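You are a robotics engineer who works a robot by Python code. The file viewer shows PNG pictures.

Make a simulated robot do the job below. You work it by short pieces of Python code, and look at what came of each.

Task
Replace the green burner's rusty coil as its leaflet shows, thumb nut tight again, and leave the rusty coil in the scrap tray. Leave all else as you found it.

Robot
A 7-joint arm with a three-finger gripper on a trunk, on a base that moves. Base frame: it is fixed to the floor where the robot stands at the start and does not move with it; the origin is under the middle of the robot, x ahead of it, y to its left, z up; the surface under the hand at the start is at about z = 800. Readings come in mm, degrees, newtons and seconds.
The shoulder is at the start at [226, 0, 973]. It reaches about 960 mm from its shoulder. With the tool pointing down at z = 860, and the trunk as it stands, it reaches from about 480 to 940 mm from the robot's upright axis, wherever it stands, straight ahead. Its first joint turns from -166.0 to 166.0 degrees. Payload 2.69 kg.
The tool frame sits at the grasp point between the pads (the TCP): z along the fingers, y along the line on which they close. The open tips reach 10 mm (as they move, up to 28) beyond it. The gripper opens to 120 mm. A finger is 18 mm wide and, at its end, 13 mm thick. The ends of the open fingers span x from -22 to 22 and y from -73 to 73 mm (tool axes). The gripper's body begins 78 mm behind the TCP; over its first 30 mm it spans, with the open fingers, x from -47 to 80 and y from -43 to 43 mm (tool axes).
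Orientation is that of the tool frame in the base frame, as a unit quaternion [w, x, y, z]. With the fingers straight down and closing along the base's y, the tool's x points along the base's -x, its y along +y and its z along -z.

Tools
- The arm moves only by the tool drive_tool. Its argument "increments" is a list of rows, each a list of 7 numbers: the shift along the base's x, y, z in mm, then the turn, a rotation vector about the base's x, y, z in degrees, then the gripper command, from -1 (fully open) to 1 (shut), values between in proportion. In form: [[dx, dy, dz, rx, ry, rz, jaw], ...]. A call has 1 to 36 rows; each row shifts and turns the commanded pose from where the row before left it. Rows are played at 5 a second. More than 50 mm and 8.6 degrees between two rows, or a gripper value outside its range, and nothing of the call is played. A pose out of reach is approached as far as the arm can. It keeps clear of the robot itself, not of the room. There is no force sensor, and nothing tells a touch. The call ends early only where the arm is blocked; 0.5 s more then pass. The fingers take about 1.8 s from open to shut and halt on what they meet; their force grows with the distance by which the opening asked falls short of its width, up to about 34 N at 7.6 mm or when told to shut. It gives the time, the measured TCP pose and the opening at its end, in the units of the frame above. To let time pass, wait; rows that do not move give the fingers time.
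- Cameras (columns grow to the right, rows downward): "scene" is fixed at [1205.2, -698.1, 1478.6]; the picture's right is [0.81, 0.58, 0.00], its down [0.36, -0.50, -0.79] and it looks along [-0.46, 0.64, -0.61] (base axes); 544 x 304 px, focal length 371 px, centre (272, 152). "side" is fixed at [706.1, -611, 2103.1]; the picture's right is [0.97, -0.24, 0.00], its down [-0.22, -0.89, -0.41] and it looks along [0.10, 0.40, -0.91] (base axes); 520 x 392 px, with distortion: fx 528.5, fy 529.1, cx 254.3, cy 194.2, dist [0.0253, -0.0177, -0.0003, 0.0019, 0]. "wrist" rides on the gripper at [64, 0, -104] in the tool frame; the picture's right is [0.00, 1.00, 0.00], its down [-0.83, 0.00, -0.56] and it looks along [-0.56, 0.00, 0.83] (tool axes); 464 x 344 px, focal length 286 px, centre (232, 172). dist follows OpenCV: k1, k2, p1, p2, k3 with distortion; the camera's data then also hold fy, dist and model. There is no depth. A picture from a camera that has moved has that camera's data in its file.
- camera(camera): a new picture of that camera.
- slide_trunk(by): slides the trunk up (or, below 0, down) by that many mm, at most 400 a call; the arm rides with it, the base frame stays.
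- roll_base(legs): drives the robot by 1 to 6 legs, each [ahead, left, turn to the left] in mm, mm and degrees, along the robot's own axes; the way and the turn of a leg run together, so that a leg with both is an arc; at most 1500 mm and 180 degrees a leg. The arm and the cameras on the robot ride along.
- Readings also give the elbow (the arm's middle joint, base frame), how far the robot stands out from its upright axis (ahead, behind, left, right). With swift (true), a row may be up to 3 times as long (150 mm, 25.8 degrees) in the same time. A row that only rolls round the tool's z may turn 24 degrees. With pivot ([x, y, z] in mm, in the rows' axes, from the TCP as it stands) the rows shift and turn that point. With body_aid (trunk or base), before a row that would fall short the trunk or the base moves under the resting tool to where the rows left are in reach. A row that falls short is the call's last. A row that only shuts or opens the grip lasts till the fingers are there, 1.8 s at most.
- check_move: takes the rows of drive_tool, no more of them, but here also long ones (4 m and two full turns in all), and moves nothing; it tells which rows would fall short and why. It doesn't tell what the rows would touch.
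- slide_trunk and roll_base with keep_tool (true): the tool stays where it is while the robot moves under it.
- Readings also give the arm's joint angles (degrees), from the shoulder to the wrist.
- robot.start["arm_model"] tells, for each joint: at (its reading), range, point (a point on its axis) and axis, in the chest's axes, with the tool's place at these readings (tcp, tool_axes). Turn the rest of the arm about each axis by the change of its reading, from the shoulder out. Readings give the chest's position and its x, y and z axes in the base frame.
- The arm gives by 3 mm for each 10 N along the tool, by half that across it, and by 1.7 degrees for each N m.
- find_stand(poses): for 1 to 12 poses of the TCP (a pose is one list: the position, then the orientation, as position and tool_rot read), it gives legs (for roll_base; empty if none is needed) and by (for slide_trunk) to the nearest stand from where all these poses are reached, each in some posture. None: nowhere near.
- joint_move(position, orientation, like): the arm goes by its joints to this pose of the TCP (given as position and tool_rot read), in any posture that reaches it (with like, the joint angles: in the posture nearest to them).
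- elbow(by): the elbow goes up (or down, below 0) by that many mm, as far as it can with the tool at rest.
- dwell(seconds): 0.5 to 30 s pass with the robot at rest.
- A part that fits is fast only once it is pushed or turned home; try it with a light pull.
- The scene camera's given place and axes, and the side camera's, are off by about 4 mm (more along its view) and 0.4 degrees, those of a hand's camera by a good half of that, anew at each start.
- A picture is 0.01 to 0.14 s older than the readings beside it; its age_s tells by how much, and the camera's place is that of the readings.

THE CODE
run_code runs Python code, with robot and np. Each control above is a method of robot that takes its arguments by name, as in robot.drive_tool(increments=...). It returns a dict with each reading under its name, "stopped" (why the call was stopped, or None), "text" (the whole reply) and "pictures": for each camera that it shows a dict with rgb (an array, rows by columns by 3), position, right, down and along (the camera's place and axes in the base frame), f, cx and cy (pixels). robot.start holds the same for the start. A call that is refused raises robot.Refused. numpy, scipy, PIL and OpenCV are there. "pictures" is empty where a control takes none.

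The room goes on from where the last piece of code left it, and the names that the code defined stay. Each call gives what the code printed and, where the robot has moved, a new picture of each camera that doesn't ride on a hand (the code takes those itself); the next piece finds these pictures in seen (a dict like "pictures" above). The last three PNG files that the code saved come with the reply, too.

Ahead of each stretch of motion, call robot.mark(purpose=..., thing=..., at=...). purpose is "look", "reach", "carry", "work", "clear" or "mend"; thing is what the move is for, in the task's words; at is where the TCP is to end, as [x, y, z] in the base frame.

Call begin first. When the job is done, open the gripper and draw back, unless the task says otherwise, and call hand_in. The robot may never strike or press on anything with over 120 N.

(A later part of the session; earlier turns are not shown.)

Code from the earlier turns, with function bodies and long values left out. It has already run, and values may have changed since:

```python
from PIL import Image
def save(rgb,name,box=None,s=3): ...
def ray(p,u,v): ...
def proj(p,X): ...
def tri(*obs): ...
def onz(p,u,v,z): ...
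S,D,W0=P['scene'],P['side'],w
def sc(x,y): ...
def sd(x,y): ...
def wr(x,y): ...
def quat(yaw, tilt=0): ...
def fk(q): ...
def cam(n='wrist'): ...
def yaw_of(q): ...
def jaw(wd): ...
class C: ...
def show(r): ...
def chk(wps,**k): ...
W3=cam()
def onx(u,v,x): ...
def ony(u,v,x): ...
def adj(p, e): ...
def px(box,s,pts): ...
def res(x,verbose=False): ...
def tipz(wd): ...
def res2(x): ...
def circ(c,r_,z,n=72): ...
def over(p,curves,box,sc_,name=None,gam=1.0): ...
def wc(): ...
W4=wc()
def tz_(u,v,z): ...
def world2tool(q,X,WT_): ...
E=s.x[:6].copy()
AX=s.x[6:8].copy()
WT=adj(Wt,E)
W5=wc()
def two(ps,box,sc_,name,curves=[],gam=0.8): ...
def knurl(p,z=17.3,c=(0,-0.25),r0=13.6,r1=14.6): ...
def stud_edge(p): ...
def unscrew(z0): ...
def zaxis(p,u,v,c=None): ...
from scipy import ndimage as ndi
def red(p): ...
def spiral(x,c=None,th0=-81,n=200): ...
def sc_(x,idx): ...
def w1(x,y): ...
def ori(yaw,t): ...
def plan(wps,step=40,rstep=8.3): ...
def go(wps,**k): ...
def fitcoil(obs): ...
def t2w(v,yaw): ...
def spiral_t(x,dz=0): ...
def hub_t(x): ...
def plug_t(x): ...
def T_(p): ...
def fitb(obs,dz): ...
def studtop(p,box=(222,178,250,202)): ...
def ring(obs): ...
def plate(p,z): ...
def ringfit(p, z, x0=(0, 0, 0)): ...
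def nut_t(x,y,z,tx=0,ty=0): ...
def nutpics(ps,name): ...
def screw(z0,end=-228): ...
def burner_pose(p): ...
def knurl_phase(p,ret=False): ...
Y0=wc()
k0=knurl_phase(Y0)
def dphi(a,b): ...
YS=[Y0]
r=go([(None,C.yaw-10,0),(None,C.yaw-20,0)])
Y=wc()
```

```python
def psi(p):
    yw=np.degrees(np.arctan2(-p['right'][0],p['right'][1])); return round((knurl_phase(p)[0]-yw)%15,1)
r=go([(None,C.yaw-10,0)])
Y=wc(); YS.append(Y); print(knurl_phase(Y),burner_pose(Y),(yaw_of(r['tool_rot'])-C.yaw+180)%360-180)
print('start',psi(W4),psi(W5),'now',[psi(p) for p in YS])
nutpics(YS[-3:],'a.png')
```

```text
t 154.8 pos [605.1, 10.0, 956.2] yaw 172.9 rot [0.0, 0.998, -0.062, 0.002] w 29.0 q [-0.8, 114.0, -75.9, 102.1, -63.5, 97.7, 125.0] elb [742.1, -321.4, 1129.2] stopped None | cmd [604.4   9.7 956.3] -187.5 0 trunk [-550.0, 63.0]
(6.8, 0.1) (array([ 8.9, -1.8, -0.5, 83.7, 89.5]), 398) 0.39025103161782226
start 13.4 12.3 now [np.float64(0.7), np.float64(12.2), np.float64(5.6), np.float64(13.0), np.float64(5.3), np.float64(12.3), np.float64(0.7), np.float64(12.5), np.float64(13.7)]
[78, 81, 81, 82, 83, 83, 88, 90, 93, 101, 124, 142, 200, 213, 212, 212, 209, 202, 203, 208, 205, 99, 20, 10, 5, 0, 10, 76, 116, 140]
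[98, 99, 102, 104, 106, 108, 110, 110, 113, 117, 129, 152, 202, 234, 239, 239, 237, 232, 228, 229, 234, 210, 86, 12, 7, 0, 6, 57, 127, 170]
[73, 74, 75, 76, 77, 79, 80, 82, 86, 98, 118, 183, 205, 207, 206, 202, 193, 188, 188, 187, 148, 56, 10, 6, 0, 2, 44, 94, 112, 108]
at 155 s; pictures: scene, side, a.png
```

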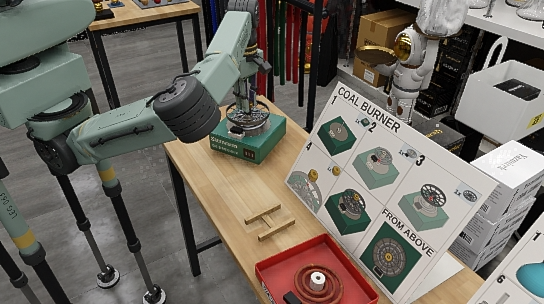

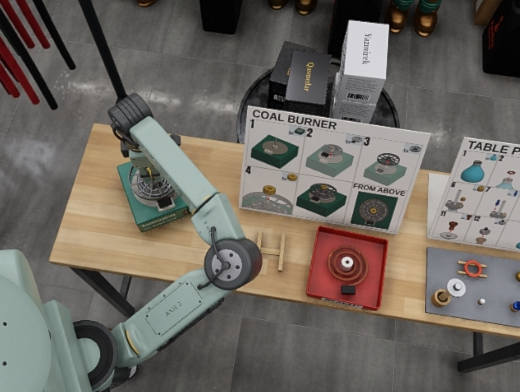

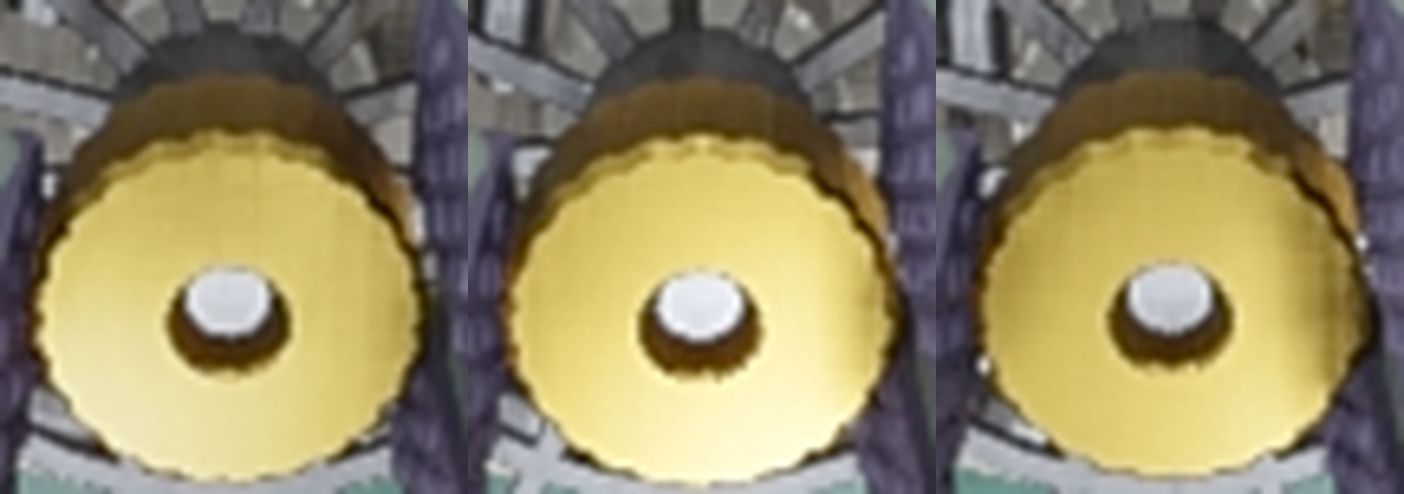

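```python
robot.mark(purpose="clear",thing="thumb nut",at=[560,-30,1070])
r=go([(None,None,44),([604.4,9.5,995],None,60,20)])
Z1=wc()
r=go([([590,-5,1040],None,100),([560,-30,1070],None,120,25)])
print(psi(Z1),burner_pose(Z1))
two([adj(W3,E),Z1],(130,0,360,190),3.1,'a.png')
S2=cam('scene');D2=cam('side')
def pair(a,b,box,s_,name):
    ims=[Image.fromarray(p['rgb']).crop(box) for p in(a,b)]; ims=[i.resize((int(i.width*s_),int(i.height*s_)),Image.LANCZOS) for i in ims]
    im=Image.new('RGB',(ims[0].width*2,ims[0].height)); im.paste(ims[0],(0,0)); im.paste(ims[1],(ims[0].width,0)); im.save(name)
pair(S,S2,(200,85,295,170),7.5,'b.png')
pair(D,D2,(225,200,405,320),4,'c.png')
```

```text
t 156.3 pos [605.2, 8.1, 997.3] yaw 172.5 rot [0.0, 0.998, -0.065, 0.002] w 59.7 q [-1.4, 116.1, -72.7, 98.1, -61.2, 101.8, 124.1] elb [734.5, -318.3, 1141.0] stopped None | cmd [604.4   9.5 995. ] -187.5 60 trunk [-550.0, 63.0]
t 157.5 pos [559.2, -30.0, 1068.8] yaw 172.5 rot [0.001, 0.998, -0.065, -0.002] w 119.5 q [-0.2, 121.6, -63.2, 98.4, -52.8, 107.6, 129.8] elb [714.0, -332.6, 1176.7] stopped None | cmd [ 560.  -30. 1070.] -187.5 120 trunk [-550.0, 63.0]
7.2 (array([ 9. , -0.5, -0.3, 82.4, 89. ]), 353)
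at 157 s; pictures: scene, side, a.png, b.png, c.png
```

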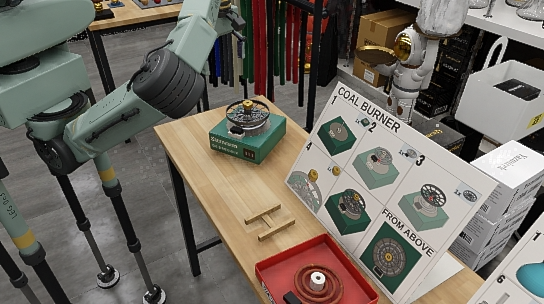

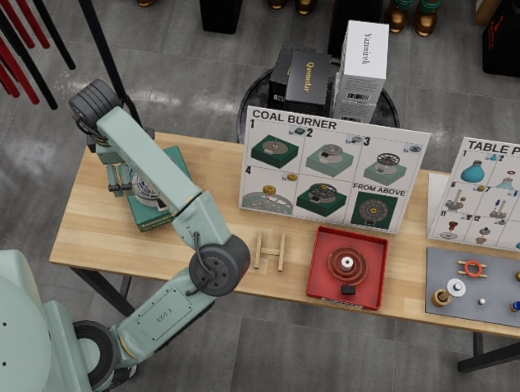

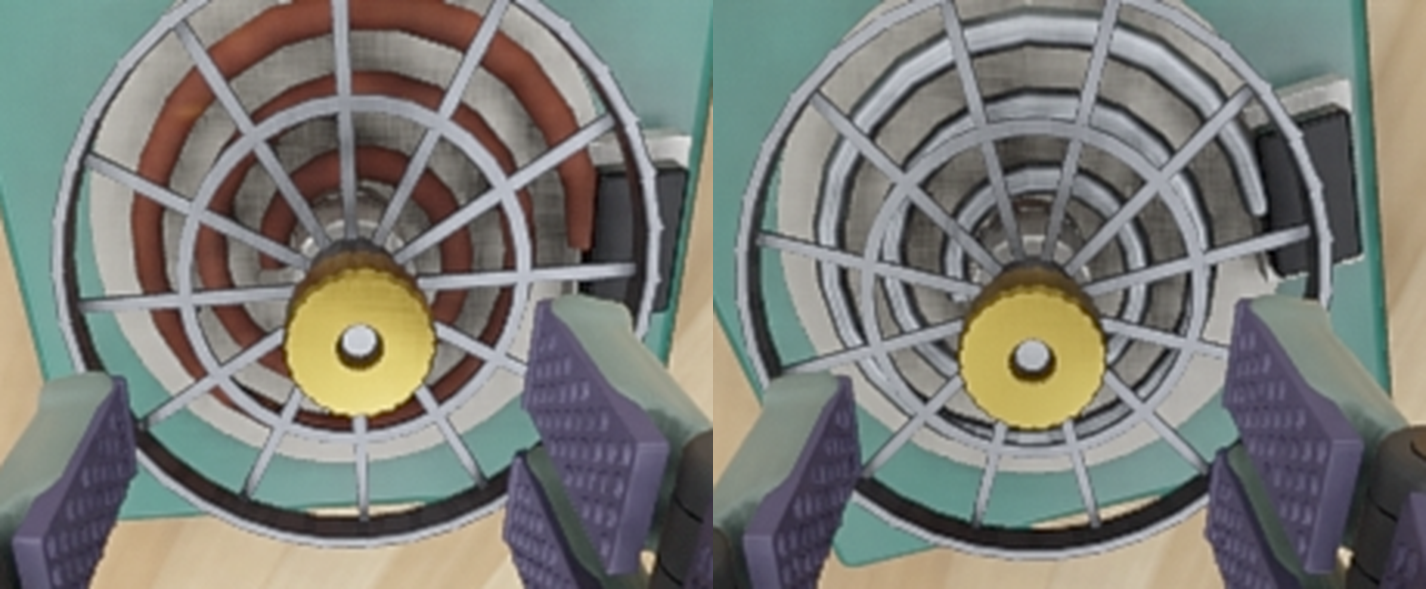

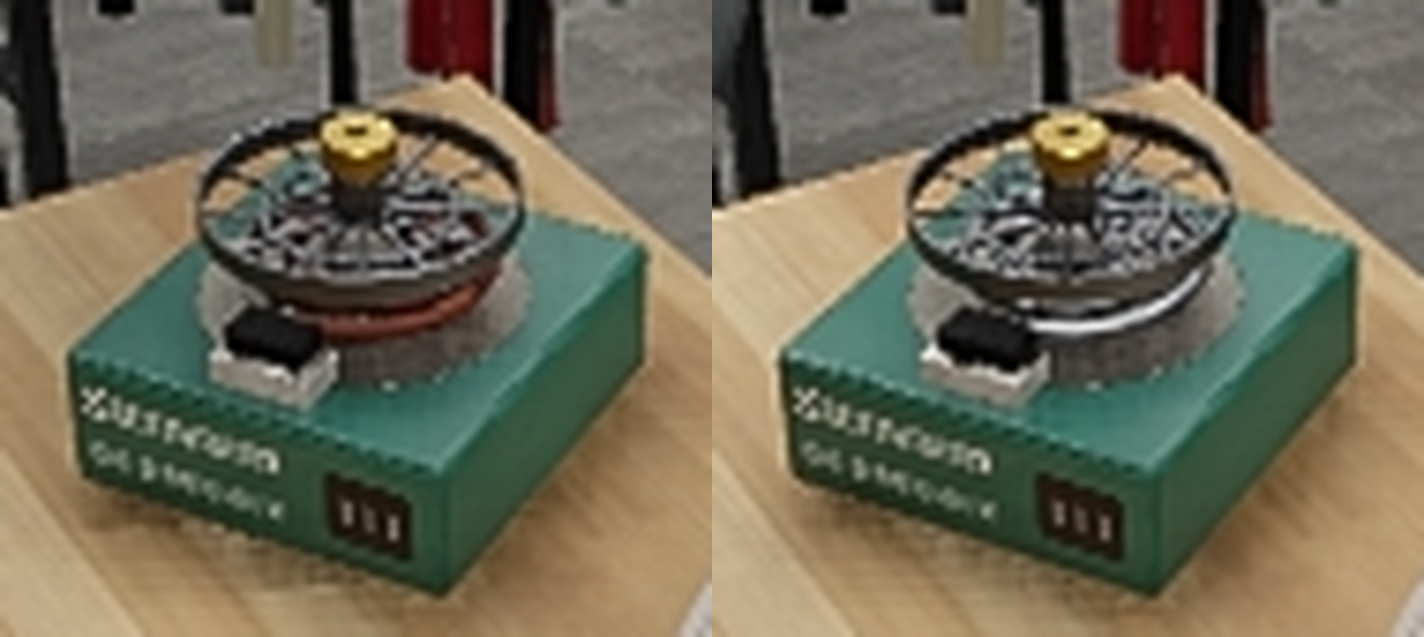

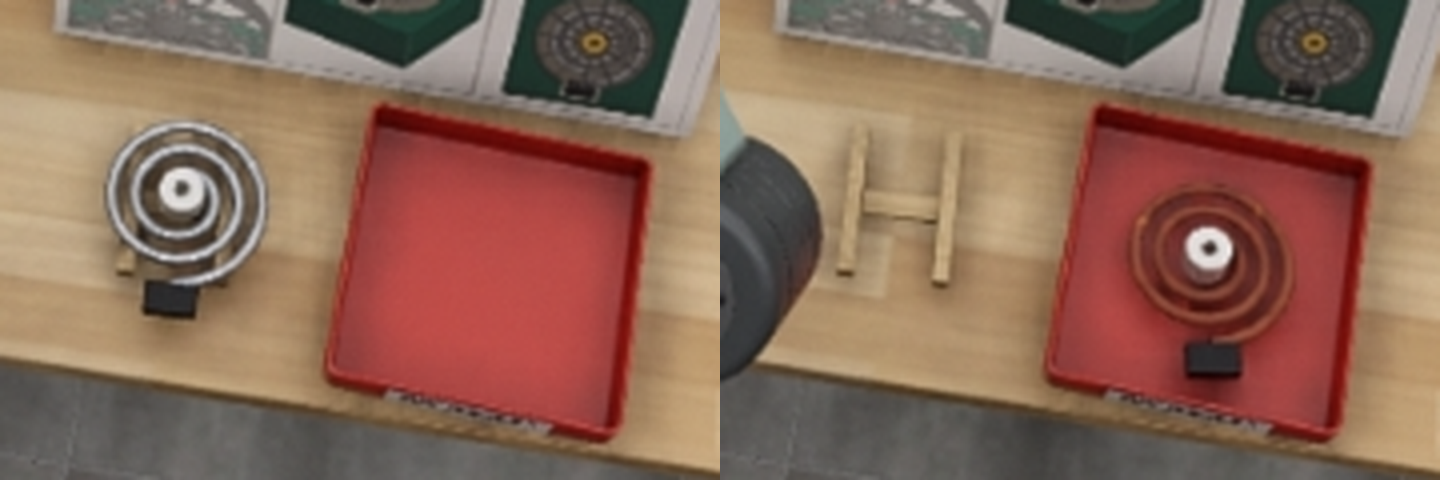

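Request:
hand_in()

```text
Handed in.
```

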